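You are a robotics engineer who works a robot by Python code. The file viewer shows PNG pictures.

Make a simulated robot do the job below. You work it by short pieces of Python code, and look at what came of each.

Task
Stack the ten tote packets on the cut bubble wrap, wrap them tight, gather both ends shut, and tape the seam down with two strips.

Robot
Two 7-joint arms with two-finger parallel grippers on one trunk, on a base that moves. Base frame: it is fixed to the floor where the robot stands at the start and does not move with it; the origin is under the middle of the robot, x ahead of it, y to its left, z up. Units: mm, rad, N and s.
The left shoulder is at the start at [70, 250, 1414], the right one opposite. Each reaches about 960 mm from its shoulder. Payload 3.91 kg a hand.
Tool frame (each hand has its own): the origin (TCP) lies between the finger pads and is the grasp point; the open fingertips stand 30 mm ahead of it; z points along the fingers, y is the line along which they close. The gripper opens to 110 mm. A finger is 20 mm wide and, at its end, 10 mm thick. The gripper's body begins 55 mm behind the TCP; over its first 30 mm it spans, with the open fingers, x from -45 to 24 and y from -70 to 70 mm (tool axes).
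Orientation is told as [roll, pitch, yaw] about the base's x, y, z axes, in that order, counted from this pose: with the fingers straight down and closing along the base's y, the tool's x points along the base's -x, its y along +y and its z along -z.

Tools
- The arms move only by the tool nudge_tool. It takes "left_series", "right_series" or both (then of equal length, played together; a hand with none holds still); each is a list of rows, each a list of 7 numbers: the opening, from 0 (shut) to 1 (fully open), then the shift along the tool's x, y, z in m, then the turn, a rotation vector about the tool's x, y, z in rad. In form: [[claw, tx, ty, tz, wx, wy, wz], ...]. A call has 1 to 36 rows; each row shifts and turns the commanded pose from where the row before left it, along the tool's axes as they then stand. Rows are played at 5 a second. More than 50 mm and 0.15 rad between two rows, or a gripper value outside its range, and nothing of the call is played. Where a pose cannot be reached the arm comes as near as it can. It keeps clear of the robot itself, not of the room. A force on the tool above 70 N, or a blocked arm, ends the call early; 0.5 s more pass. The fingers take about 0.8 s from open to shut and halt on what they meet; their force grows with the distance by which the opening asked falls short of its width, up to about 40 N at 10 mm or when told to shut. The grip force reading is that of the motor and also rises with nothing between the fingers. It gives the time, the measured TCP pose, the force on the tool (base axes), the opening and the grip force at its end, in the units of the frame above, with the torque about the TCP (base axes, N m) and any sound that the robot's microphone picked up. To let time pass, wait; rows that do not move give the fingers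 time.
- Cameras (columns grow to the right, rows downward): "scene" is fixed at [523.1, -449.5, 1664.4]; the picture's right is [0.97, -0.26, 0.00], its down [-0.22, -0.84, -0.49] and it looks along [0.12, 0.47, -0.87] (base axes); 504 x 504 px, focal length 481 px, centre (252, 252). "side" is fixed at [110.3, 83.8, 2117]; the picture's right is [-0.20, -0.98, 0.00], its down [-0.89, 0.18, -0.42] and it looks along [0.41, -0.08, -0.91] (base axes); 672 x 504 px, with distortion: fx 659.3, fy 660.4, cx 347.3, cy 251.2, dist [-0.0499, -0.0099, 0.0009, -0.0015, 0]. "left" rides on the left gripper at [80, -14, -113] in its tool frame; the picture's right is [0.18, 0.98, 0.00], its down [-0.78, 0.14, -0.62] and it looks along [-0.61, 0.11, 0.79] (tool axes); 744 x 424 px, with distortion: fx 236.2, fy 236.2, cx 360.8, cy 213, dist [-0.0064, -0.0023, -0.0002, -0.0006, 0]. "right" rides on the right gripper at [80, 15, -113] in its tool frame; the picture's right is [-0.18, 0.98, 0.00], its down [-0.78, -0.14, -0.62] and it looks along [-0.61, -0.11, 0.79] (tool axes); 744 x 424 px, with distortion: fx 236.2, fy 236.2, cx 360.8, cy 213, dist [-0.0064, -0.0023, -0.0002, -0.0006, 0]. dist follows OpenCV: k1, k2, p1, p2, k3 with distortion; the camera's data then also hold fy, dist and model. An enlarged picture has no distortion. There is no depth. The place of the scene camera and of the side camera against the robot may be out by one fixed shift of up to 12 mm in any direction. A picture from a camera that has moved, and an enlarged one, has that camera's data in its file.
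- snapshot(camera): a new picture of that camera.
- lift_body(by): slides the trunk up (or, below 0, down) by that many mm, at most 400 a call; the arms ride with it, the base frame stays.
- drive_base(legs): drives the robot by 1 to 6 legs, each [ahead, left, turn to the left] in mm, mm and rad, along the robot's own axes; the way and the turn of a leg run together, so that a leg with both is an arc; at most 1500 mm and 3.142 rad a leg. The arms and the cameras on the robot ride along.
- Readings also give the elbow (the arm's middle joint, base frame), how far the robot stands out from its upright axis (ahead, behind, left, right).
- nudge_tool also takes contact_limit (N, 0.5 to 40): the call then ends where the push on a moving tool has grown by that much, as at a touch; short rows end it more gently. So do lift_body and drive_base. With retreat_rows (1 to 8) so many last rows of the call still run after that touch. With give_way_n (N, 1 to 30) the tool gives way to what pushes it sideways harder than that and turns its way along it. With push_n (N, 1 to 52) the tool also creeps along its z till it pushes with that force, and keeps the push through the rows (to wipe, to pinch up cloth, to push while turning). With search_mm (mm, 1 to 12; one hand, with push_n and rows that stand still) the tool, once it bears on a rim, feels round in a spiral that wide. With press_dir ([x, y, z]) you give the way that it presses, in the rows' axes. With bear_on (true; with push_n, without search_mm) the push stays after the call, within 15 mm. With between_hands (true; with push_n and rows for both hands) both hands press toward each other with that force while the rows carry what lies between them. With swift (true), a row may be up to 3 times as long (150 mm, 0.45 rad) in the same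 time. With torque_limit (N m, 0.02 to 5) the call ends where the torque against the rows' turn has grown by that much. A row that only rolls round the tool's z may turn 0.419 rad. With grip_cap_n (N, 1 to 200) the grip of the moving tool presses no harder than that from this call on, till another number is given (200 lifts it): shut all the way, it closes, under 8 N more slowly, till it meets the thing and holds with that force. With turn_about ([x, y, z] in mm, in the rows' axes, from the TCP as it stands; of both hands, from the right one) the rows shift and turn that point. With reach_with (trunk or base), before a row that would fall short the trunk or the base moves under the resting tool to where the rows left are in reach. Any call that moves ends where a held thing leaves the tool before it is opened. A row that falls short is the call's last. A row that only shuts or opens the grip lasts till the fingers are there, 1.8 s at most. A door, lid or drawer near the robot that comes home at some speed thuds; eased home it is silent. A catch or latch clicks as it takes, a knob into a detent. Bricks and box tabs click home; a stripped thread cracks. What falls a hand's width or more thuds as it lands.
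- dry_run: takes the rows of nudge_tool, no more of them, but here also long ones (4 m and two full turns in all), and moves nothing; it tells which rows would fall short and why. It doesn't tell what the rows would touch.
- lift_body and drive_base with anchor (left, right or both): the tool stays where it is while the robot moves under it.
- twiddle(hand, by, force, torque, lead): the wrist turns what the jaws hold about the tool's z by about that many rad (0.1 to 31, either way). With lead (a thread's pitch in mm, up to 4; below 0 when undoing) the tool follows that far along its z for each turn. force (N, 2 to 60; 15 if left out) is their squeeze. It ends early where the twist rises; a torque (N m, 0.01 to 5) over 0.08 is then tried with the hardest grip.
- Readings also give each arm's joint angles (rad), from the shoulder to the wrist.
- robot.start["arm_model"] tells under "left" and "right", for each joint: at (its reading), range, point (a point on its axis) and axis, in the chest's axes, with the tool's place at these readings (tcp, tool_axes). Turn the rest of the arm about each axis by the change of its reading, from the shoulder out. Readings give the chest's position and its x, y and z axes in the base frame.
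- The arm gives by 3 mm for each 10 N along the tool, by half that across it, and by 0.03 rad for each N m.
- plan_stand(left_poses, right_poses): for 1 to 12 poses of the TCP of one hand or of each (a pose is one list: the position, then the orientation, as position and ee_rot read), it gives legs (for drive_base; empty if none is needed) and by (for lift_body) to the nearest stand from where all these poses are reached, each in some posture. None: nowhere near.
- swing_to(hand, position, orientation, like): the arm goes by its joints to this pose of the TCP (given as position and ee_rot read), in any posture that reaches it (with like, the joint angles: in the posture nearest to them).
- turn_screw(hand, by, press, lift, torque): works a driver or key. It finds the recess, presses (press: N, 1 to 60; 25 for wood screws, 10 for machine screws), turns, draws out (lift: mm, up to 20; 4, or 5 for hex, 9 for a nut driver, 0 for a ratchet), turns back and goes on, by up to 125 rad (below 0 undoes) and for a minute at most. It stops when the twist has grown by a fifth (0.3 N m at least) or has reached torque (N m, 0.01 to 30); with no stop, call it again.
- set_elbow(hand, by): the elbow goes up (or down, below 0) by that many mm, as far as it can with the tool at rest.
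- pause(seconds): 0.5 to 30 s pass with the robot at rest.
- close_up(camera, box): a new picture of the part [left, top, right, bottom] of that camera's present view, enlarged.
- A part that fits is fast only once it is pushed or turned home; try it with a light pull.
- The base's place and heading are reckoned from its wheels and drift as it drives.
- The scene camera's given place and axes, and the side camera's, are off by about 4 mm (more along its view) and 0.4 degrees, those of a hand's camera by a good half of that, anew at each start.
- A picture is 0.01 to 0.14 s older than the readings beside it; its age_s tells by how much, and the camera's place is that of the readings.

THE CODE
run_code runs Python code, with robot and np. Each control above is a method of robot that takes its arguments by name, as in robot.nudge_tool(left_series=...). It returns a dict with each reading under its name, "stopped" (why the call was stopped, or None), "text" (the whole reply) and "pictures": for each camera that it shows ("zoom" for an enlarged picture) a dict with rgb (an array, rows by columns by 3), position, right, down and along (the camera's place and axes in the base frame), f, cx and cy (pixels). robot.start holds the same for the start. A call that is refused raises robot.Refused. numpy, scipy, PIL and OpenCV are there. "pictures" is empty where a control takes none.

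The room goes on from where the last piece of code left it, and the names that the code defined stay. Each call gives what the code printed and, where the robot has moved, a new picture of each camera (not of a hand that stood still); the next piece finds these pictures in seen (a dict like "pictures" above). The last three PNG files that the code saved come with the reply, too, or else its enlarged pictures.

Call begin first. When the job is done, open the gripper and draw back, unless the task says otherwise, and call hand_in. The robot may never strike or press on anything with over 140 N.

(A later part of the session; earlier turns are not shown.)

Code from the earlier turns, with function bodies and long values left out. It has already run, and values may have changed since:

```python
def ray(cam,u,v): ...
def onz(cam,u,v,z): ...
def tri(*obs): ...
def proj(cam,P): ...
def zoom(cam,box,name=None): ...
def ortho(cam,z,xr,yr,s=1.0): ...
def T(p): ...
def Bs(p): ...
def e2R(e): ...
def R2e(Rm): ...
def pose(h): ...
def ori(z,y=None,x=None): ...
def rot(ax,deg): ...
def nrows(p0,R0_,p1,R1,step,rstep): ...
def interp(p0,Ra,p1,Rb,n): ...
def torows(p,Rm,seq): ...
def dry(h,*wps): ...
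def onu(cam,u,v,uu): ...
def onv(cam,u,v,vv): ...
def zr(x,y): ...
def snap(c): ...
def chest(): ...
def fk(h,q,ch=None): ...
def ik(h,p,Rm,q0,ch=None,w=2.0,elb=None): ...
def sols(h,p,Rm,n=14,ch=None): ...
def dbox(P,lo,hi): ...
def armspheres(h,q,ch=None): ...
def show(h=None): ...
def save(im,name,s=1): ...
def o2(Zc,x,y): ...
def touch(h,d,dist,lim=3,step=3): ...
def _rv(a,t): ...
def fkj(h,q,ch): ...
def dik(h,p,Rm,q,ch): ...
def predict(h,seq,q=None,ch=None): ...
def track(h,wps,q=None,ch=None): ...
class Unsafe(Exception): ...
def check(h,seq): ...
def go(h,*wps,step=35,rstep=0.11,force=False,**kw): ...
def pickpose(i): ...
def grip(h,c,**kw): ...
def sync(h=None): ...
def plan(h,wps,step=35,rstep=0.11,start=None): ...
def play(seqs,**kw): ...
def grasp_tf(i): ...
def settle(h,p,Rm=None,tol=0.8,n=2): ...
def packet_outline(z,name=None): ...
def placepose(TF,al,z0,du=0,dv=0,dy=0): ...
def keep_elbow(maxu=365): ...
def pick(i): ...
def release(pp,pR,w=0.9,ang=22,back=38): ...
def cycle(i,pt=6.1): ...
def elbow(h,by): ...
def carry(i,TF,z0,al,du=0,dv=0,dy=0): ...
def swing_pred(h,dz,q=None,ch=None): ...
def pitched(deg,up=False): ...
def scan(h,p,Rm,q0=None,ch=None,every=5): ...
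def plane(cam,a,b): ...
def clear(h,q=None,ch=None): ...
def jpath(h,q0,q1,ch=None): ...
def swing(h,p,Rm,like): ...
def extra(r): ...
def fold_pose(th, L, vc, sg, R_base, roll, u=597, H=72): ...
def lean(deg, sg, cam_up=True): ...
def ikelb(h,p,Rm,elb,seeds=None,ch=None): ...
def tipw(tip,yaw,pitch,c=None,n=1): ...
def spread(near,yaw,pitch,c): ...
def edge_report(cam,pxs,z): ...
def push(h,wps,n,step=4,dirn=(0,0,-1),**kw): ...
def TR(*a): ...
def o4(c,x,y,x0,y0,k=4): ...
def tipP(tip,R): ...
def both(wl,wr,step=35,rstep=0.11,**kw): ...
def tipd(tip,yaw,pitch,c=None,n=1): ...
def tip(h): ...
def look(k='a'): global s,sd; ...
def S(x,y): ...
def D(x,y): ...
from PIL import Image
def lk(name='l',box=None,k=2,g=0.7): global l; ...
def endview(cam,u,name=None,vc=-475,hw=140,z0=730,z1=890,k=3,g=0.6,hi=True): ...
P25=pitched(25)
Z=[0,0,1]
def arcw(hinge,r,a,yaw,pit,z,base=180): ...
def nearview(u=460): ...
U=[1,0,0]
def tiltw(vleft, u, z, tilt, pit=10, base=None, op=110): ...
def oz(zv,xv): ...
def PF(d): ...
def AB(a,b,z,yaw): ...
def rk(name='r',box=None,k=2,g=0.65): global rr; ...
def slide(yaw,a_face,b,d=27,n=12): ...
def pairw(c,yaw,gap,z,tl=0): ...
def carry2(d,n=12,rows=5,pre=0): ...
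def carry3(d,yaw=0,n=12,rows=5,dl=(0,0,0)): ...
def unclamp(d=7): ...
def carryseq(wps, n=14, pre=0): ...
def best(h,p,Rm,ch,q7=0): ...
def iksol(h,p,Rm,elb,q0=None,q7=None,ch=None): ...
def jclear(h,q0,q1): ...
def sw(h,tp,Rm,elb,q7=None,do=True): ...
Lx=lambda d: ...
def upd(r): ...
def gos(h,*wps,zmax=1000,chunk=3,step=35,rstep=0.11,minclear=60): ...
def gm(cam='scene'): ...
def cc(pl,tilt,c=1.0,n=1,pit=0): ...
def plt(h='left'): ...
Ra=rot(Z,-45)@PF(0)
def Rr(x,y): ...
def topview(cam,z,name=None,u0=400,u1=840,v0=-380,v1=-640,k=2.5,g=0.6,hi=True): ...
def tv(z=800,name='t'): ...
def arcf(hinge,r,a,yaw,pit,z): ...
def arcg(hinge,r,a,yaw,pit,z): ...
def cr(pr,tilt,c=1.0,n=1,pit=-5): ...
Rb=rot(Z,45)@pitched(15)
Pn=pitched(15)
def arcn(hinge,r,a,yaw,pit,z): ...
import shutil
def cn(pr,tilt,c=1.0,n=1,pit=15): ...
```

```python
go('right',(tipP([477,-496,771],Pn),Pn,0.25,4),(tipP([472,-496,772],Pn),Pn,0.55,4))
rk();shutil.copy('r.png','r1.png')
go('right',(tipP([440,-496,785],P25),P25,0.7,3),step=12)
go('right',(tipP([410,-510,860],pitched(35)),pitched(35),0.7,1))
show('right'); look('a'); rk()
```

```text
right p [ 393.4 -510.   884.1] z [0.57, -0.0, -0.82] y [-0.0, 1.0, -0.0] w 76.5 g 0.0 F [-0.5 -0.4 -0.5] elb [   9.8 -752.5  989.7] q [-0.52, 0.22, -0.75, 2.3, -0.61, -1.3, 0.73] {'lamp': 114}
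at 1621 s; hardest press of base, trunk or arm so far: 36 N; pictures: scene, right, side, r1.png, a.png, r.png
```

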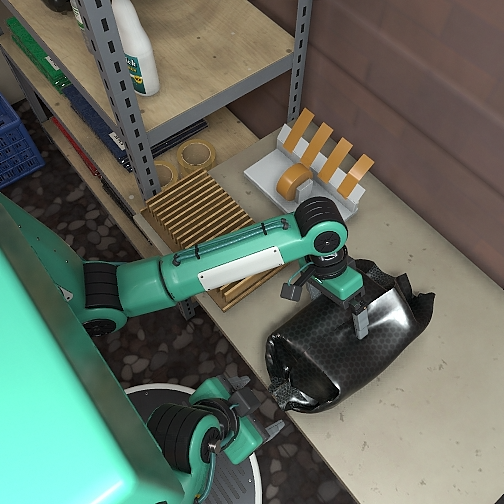

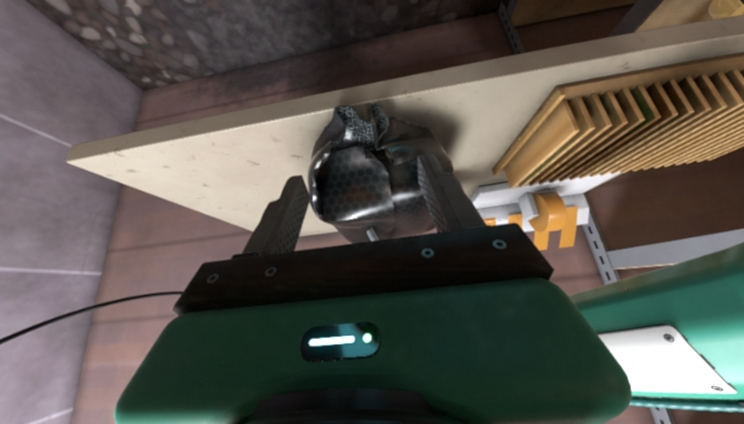

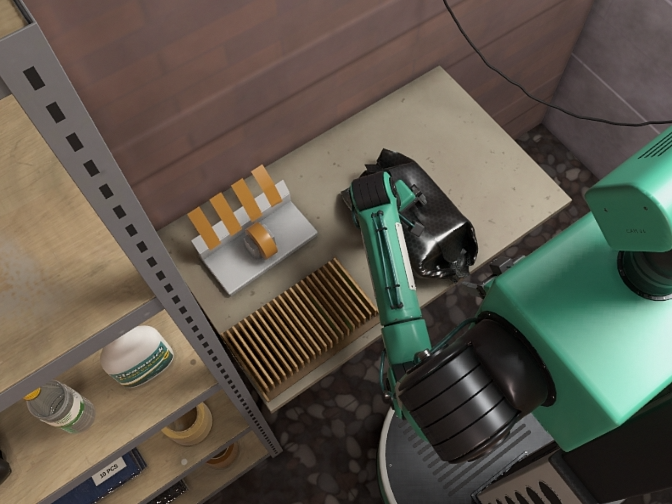

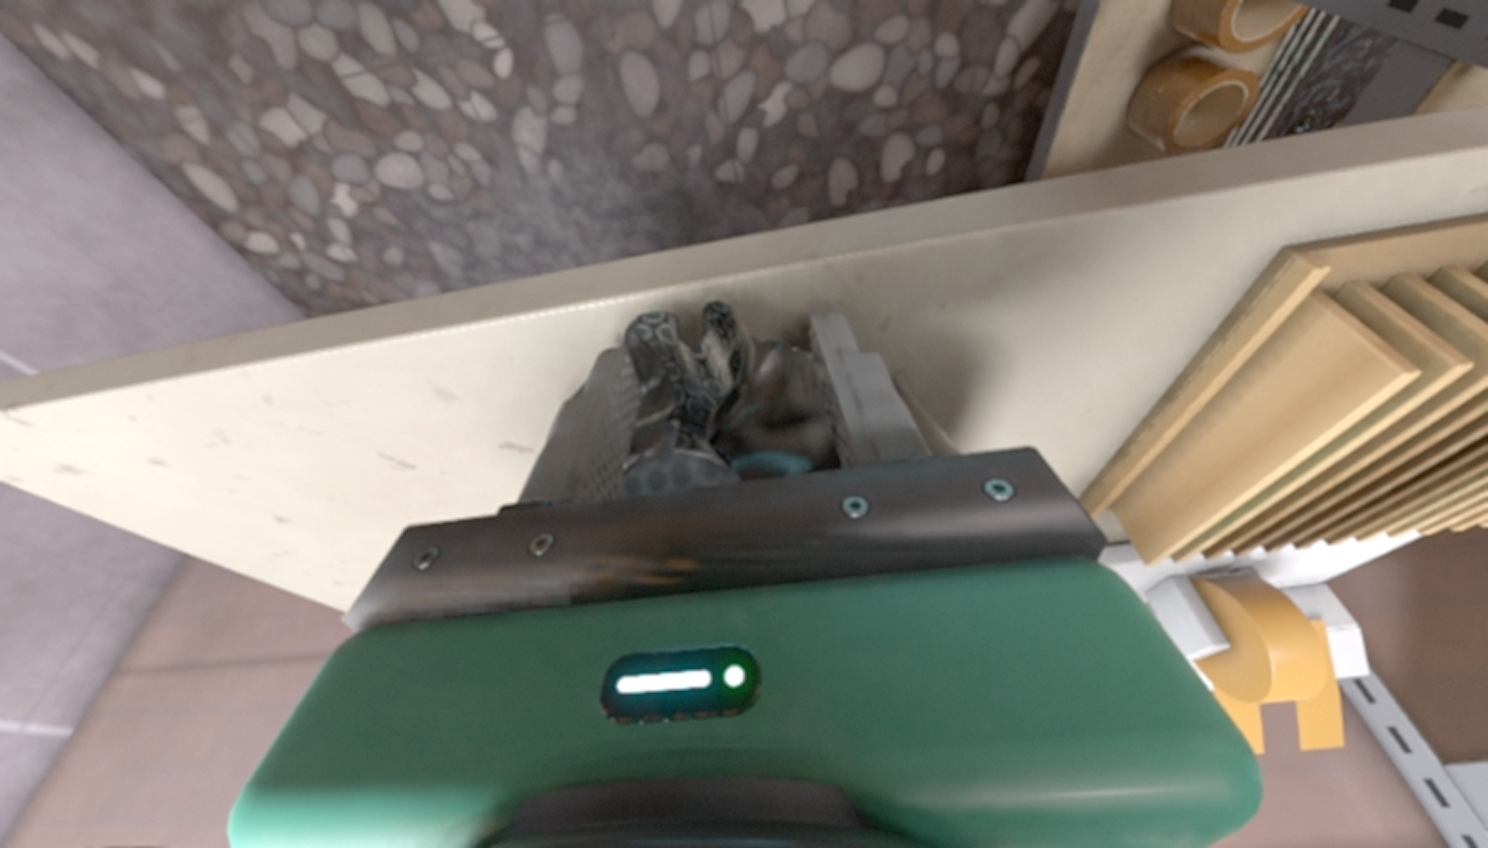

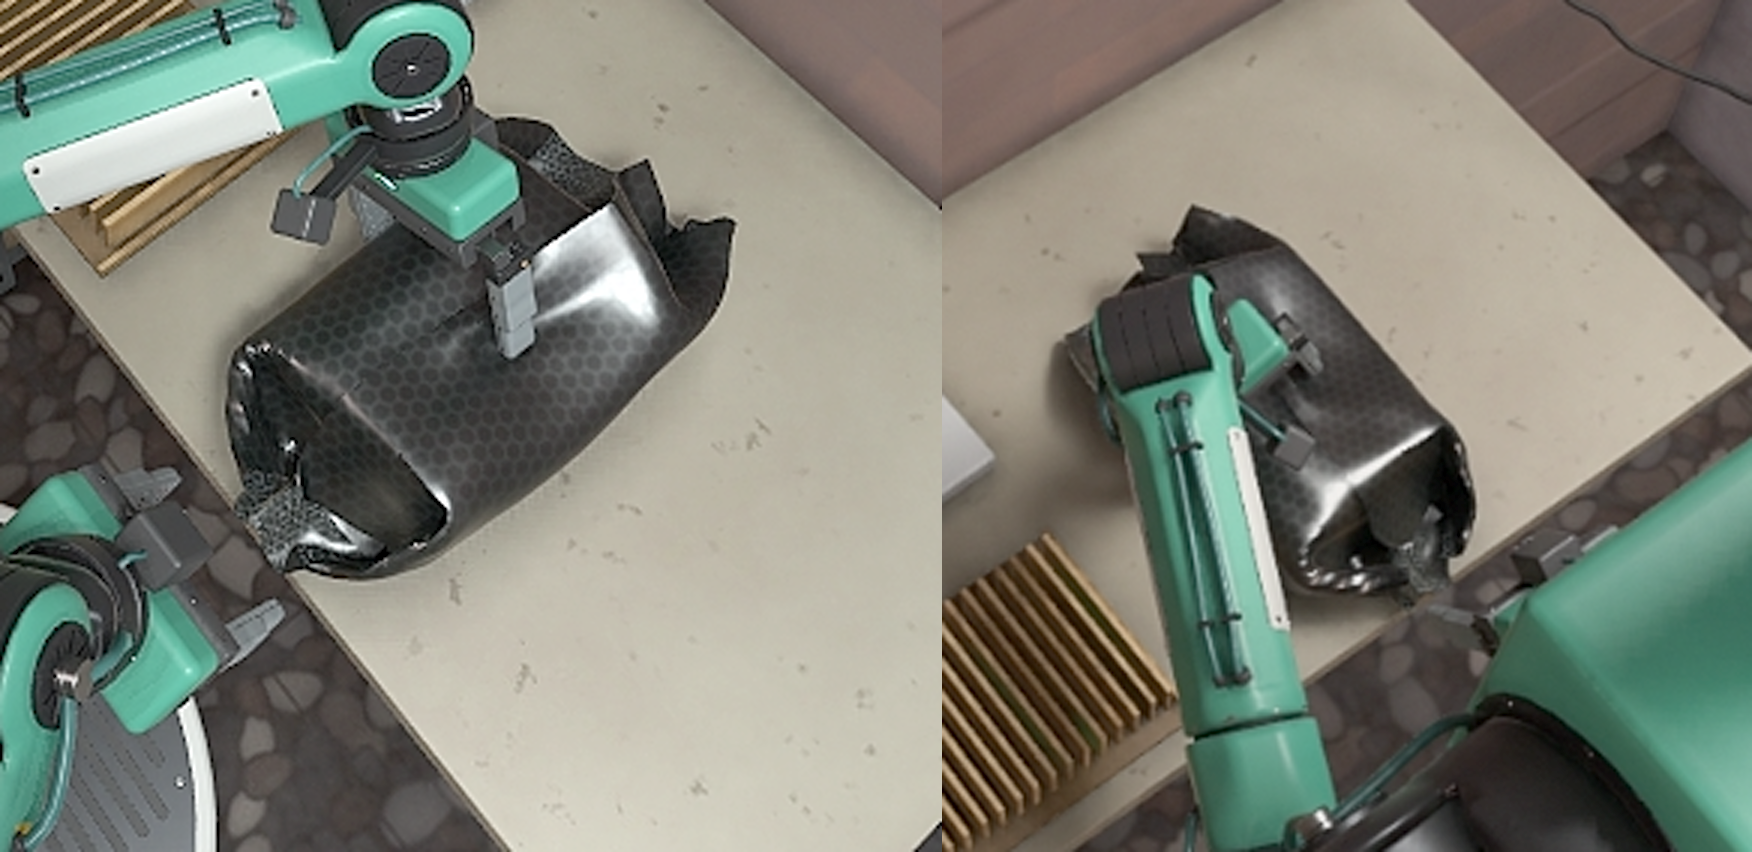

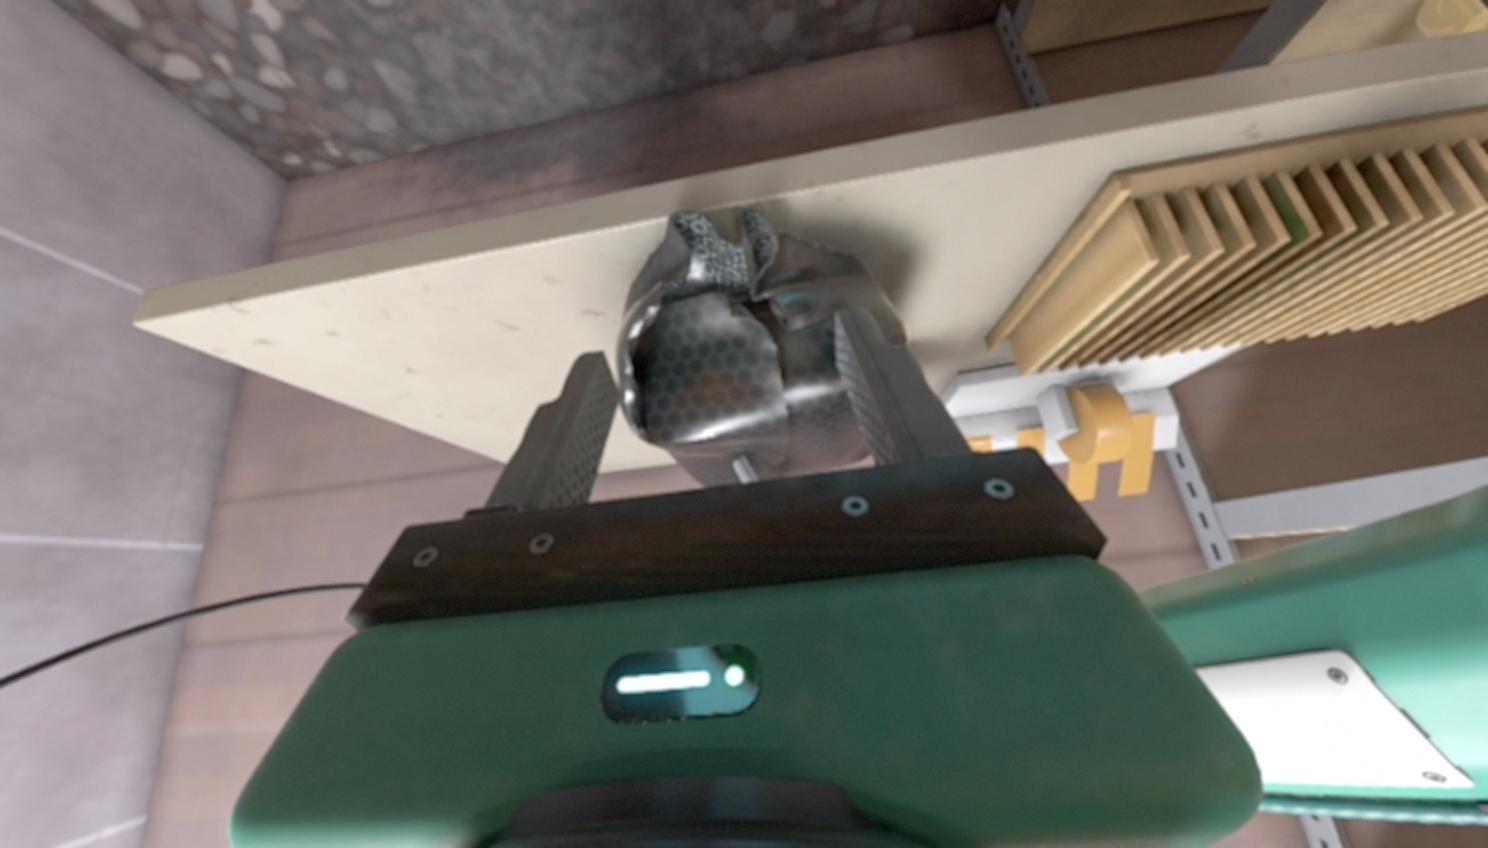

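```python
gos('right',(tipP([462,-520,880],P25),P25,0.5),(tipP([520,-610,880],Rb),Rb,0.3),(tipP([620,-640,885],lean(12,-1,False)),lean(12,-1,False),0.3),zmax=1050)
show('right')
gos('right',(tipP([735,-590,885],Ra),Ra,0.3),(tipP([800,-520,880],PF(-10)),PF(-10),0.6),zmax=1120)
show('right'); look('a'); rk(); tv(800)
```

```text
right p [ 619.4 -645.   915.8] z [-0.0, 0.21, -0.98] y [-1.0, -0.0, 0.0] w 33.2 g 0.0 F [-0.3 -0.6 -0.1] elb [ 318.7 -892.8 1024. ] q [0.34, 0.6, -0.55, 1.89, 0.87, -1.69, -0.89] {'lamp': 44, 'cable': 27}
Traceback (most recent call last):
  File "code309", line 3, in <module>
    gos('right',(tipP([735,-590,885],Ra),Ra,0.3),(tipP([800,-520,880],PF(-10)),PF(-10),0.6),zmax=1120)
    ~~~^^^^^^^^^^^^^^^^^^^^^^^^^^^^^^^^^^^^^^^^^^^^^^^^^^^^^^^^^^^^^^^^^^^^^^^^^^^^^^^^^^^^^^^^^^^^^^^
  File "code235", line 16, in gos
    tuck();check(h,sq[i:i+chunk]);r=play({h:sq[i:i+chunk]})
           ~~~~~^^^^^^^^^^^^^^^^^
  File "code31", line 44, in check
    if bad or em>4: raise Unsafe(f'{h} {bad} err {em:.1f} q {np.round(q,2).tolist()}')
                    ^^^^^^^^^^^^^^^^^^^^^^^^^^^^^^^^^^^^^^^^^^^^^^^^^^^^^^^^^^^^^^^^^^
Unsafe: right {'wall': 9} err 0.0 q [0.99, 0.16, -1.05, 0.94, 0.98, -1.67, -2.5]
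at 1634 s; hardest press of base, trunk or arm so far: 36 N; pictures: scene, right, side
```

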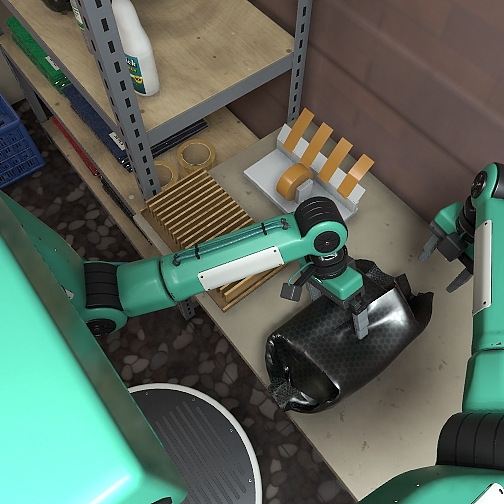

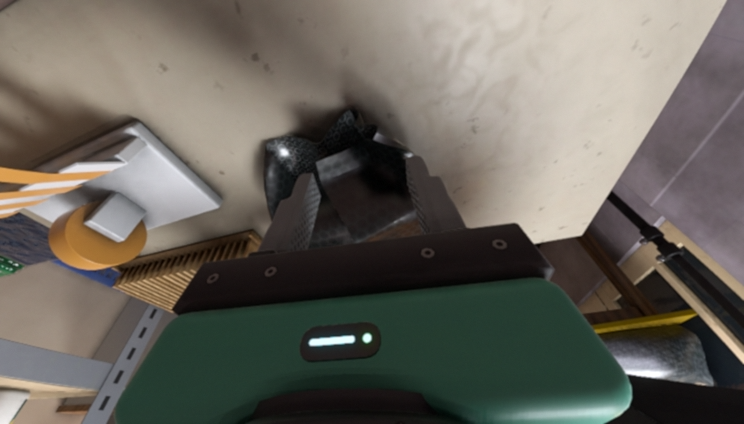

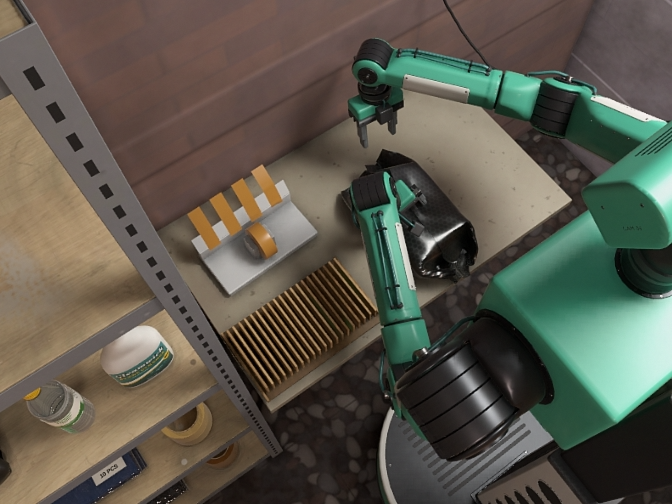

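```python
show('right'); print(tip('right'))
go('right',(tipP([790,-510,870],PF(-4)),PF(-4),0.8))
show('right'); look('a'); rk(); tv(800)
```

```text
right p [ 797.8 -527.9  911.1] z [-0.16, 0.01, -0.99] y [-0.1, -1.0, 0.01] w 61.6 g 0.0 F [ 0.2 -0.6  0.5] elb [ 519.8 -744.9 1120.2] q [0.96, 0.21, -1.03, 1.04, 0.96, -1.68, -2.38] {'wall': 23}
[ 793.1 -527.7  881.5]
right p [ 792.1 -510.2  901.2] z [-0.07, 0.0, -1.0] y [-0.0, -1.0, -0.0] w 88.4 g 0.0 F [-0.1  0.2  0.3] elb [ 515.2 -742.2 1108.1] q [0.93, 0.21, -1.06, 1.11, 0.91, -1.61, -2.41] {'wall': 36}
at 1635 s; hardest press of base, trunk or arm so far: 36 N; pictures: scene, right, side, a.png, r.png, t.png
```

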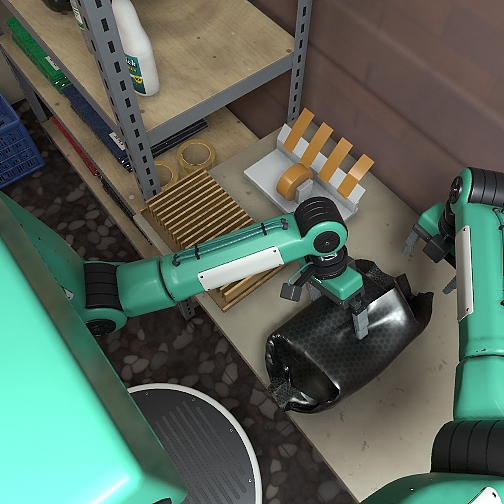

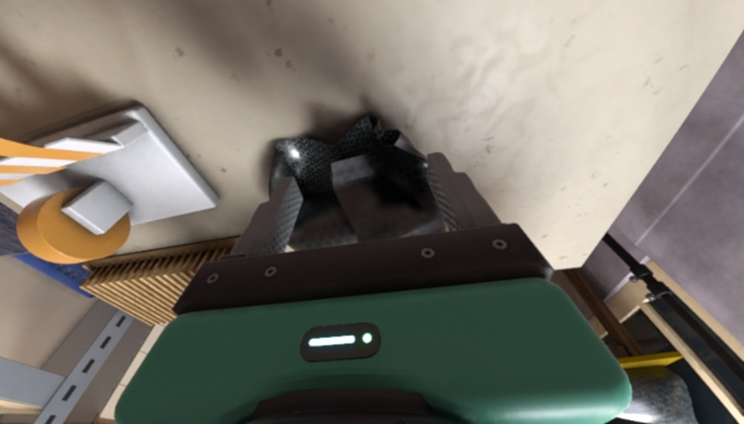

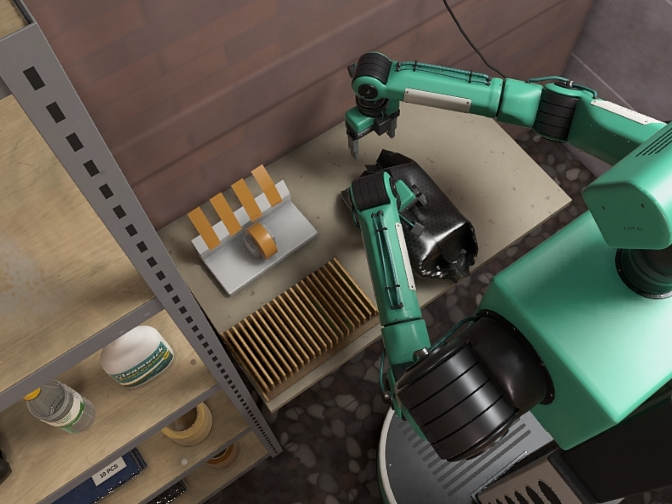

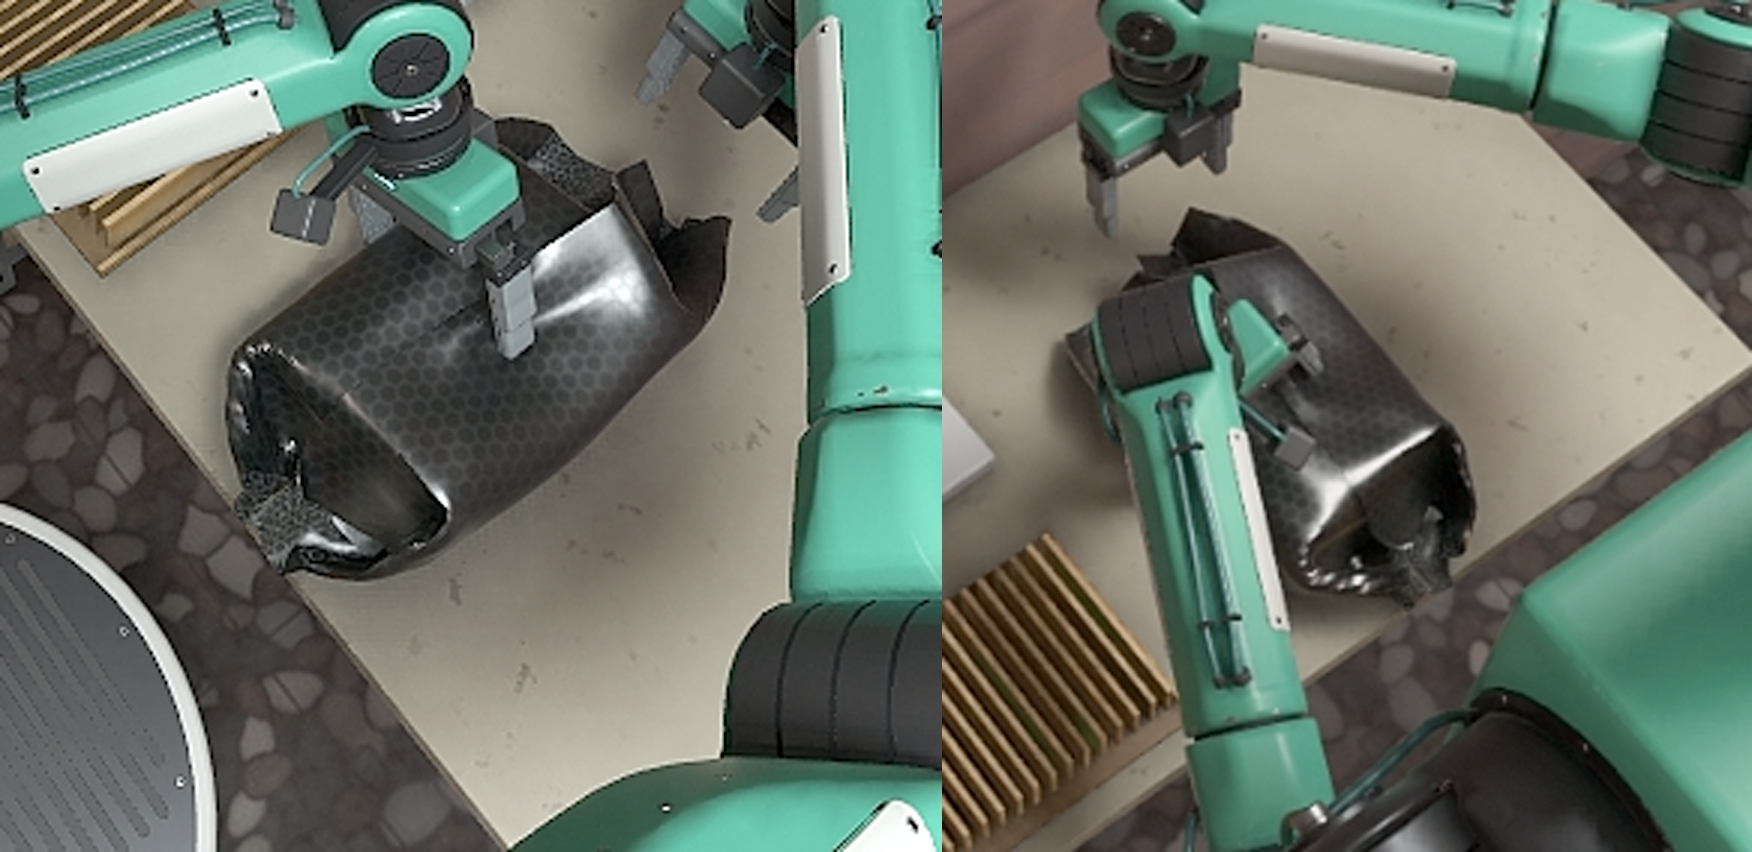

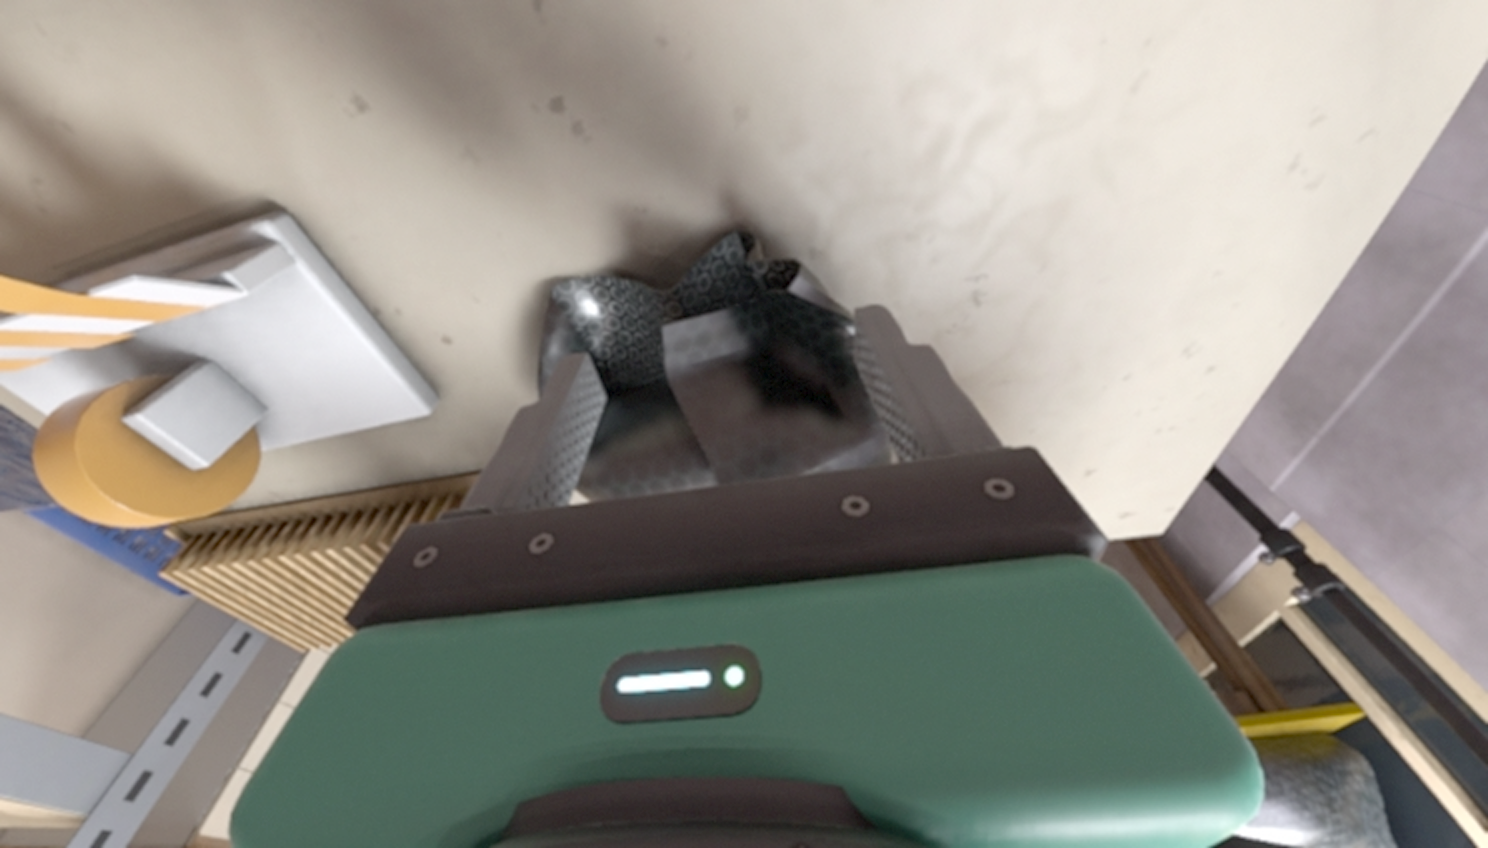

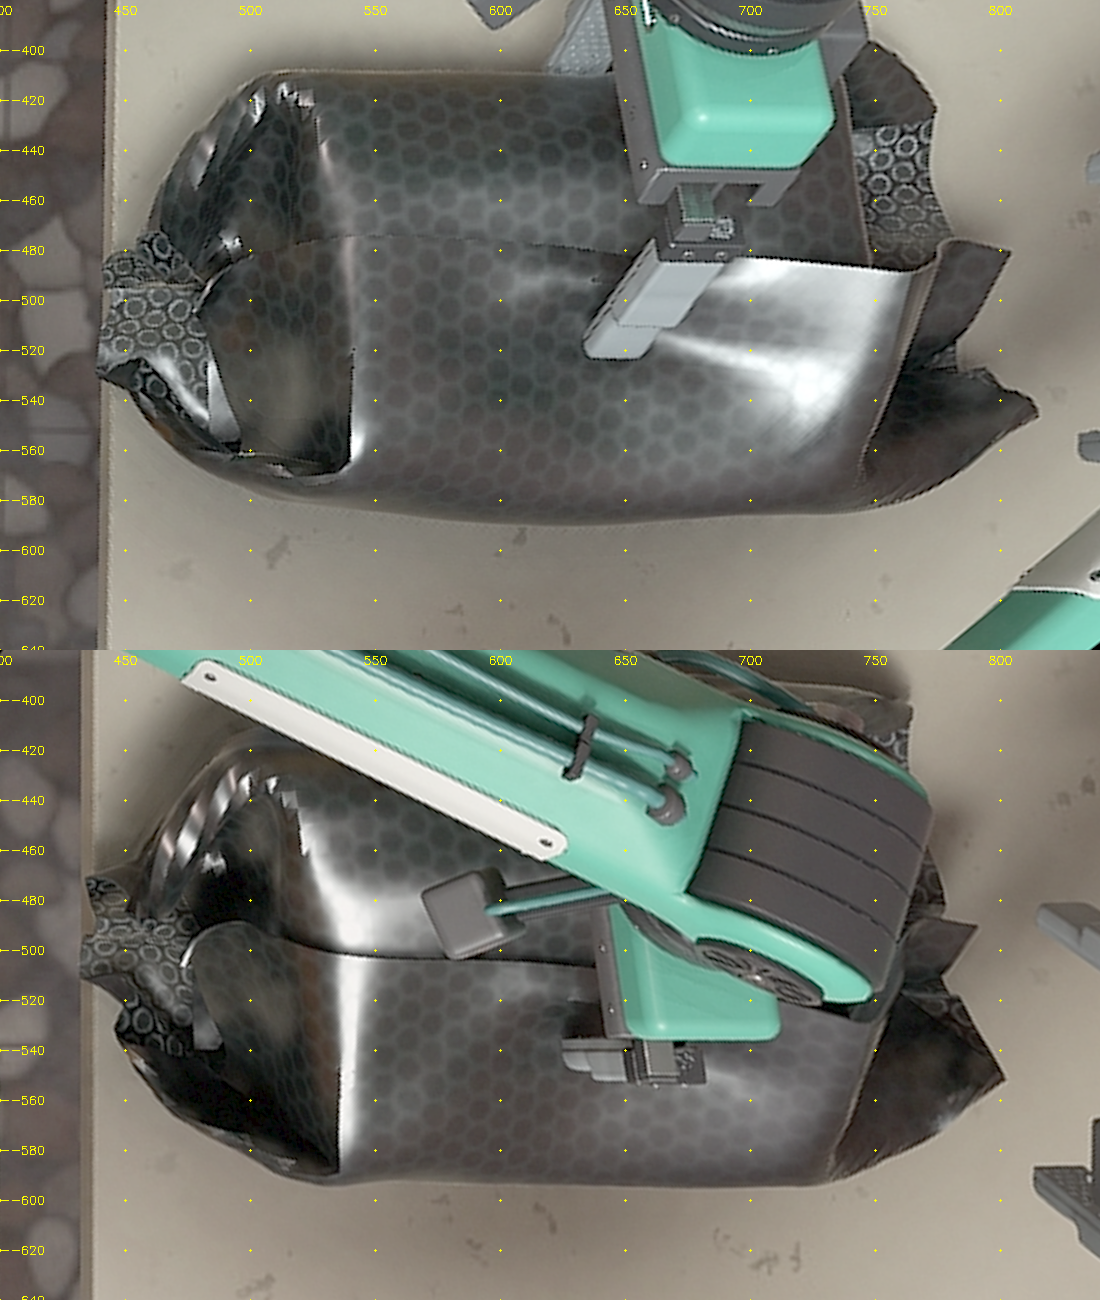

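```python
go('right',(tipP([795,-480,850],PF(-2)),PF(-2),1.0))
show('right')
z=robot.close_up(camera='right',box=[230,80,490,260])['pictures']['zoom']['rgb']
im=(255*(z/255.)**0.5).astype(np.uint8);Image.fromarray(im).resize((1400,int(1400*z.shape[0]/z.shape[1]))).save('z.png')
```

```text
right p [ 796.3 -480.9  877.9] z [-0.03, -0.0, -1.0] y [0.0, -1.0, 0.0] w 110.2 g 0.0 F [ 0.1 -0.4  0.1] elb [ 518.3 -715.2 1105.4] q [0.92, 0.14, -1.09, 1.03, 0.86, -1.54, -2.4] {'wall': 36}
at 1636 s; hardest press of base, trunk or arm so far: 36 N; pictures: scene, right, side, z.png
```

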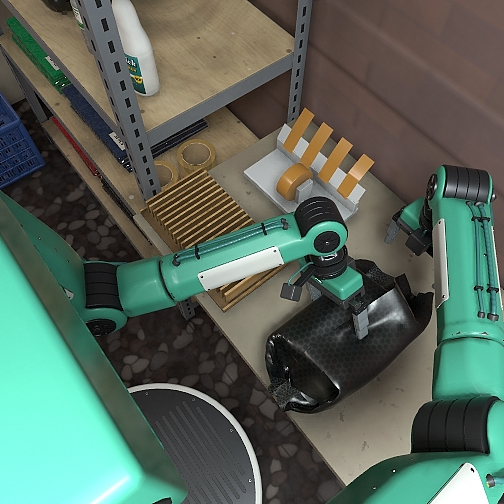

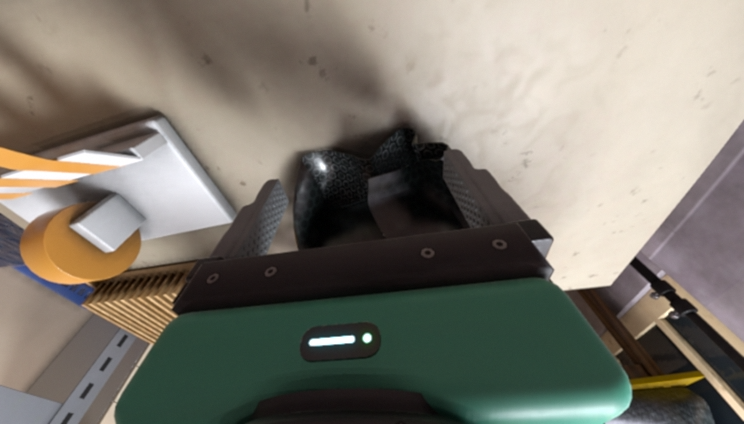

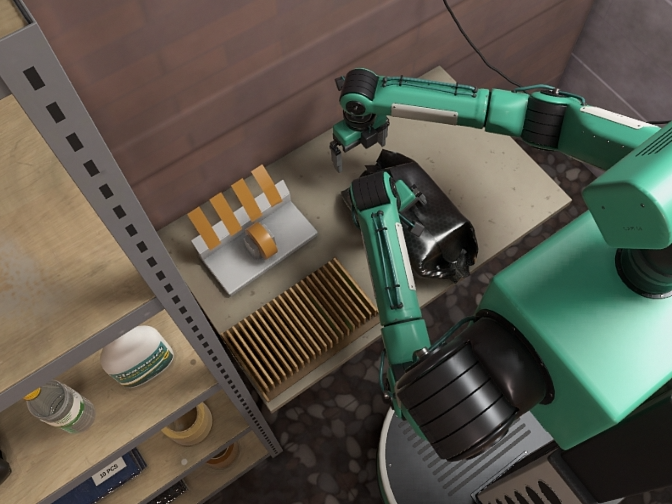

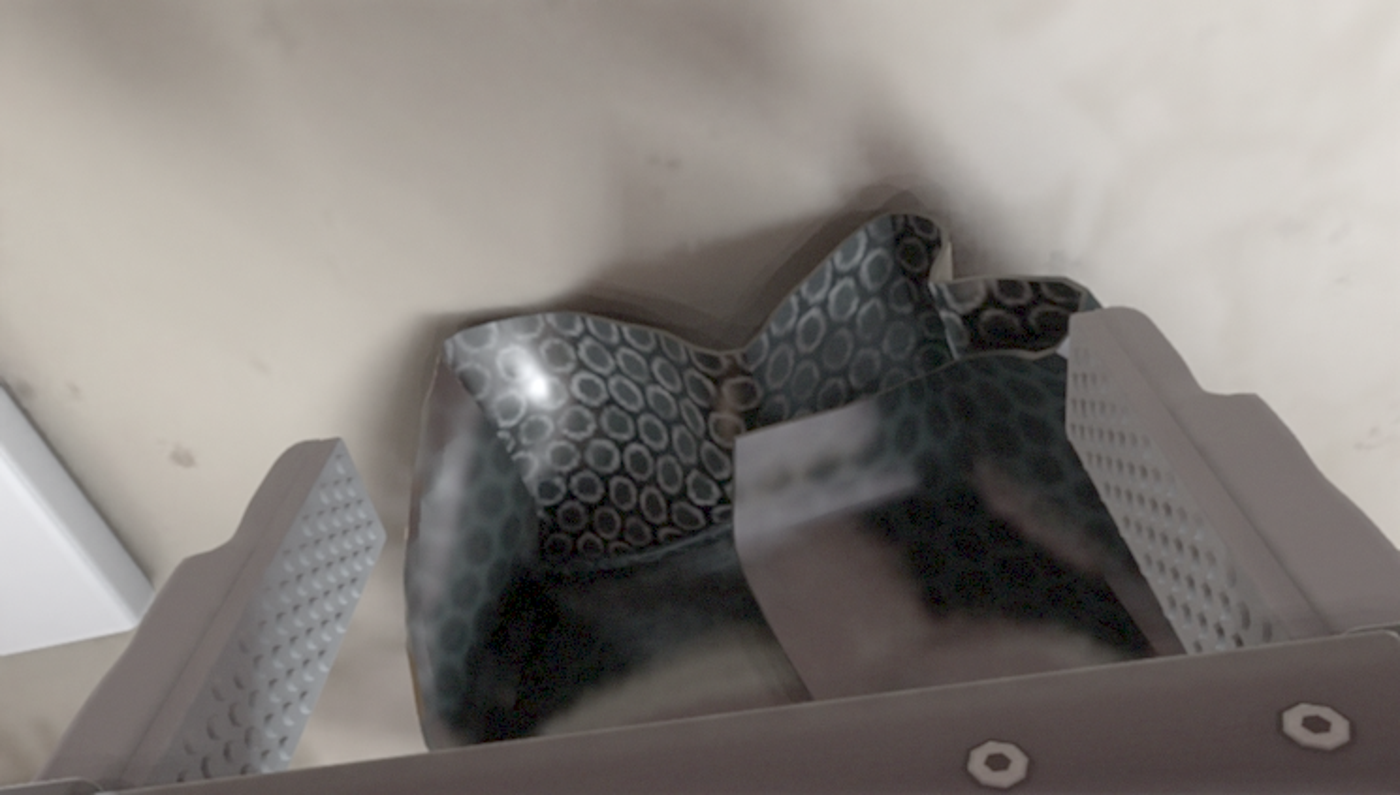

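```python
def cry(pr,tilt,yaw,c=1.0,n=1,pit=-5):
    R=rot(Z,yaw)@rot(U,tilt)@PF(pit);return (np.array(pr,float)-30*R[:,2]-55*c*R[:,1],R,c,n)
go('right',cry([785,-590,840],25,8))
go('right',cry([782,-588,772],34,8),step=12)
go('right',cry([776,-518,772],34,10),step=8)
show('right');show('left'); look('a'); rk()
```

```text
Traceback (most recent call last):
  File "code312", line 4, in <module>
    go('right',cry([782,-588,772],34,8),step=12)
    ~~^^^^^^^^^^^^^^^^^^^^^^^^^^^^^^^^^^^^^^^^^^
  File "code31", line 47, in go
    if not force: check(h,s)
                  ~~~~~^^^^^
  File "code31", line 44, in check
    if bad or em>4: raise Unsafe(f'{h} {bad} err {em:.1f} q {np.round(q,2).tolist()}')
                    ^^^^^^^^^^^^^^^^^^^^^^^^^^^^^^^^^^^^^^^^^^^^^^^^^^^^^^^^^^^^^^^^^^
Unsafe: right {} err 33.6 q [0.9, 0.43, -1.23, 0.94, 1.66, -1.18, -2.96]
at 1637 s; hardest press of base, trunk or arm so far: 36 N; pictures: scene, right, side
```

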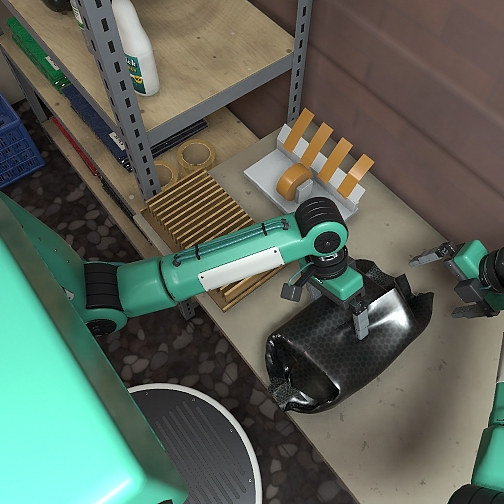

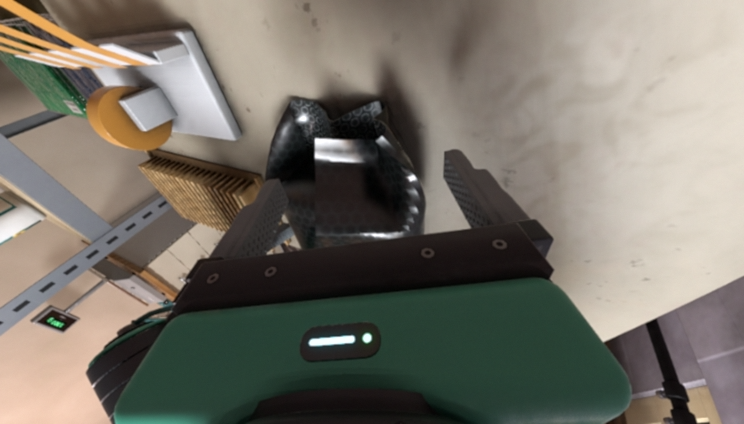

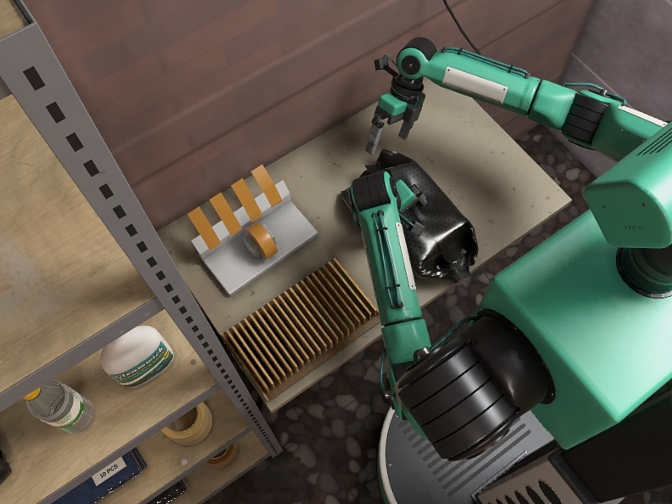

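```python
go('right',cry([782,-588,800],24,0),cry([780,-588,772],24,0),step=12)
go('right',cry([776,-520,772],25,0),step=8)
show('right');show('left'); look('a'); rk()
```

```text
right p [ 777.6 -481.9  819.7] z [-0.09, 0.42, -0.91] y [-0.0, -0.91, -0.42] w 110.2 g 0.0 F [-0.3  0.3 -0.7] elb [ 475.9 -740.5 1057.6] q [0.76, 0.2, -0.9, 0.98, 1.11, -1.3, -2.69] {'table': 81, 'wall': 48}
left p [ 622.6 -456.9  848.4] z [0.0, -0.4, -0.92] y [-0.0, 0.92, -0.4] w 109.6 g 0.5 F [-0.2 -0.5 -0.2] elb [ 284.8 -237.2  951.4] q [0.18, -0.13, -0.4, 1.61, 0.33, -1.64, 0.47] {'table': 111}
at 1641 s; hardest press of base, trunk or arm so far: 36 N; pictures: scene, right, side, a.png, r.png
```

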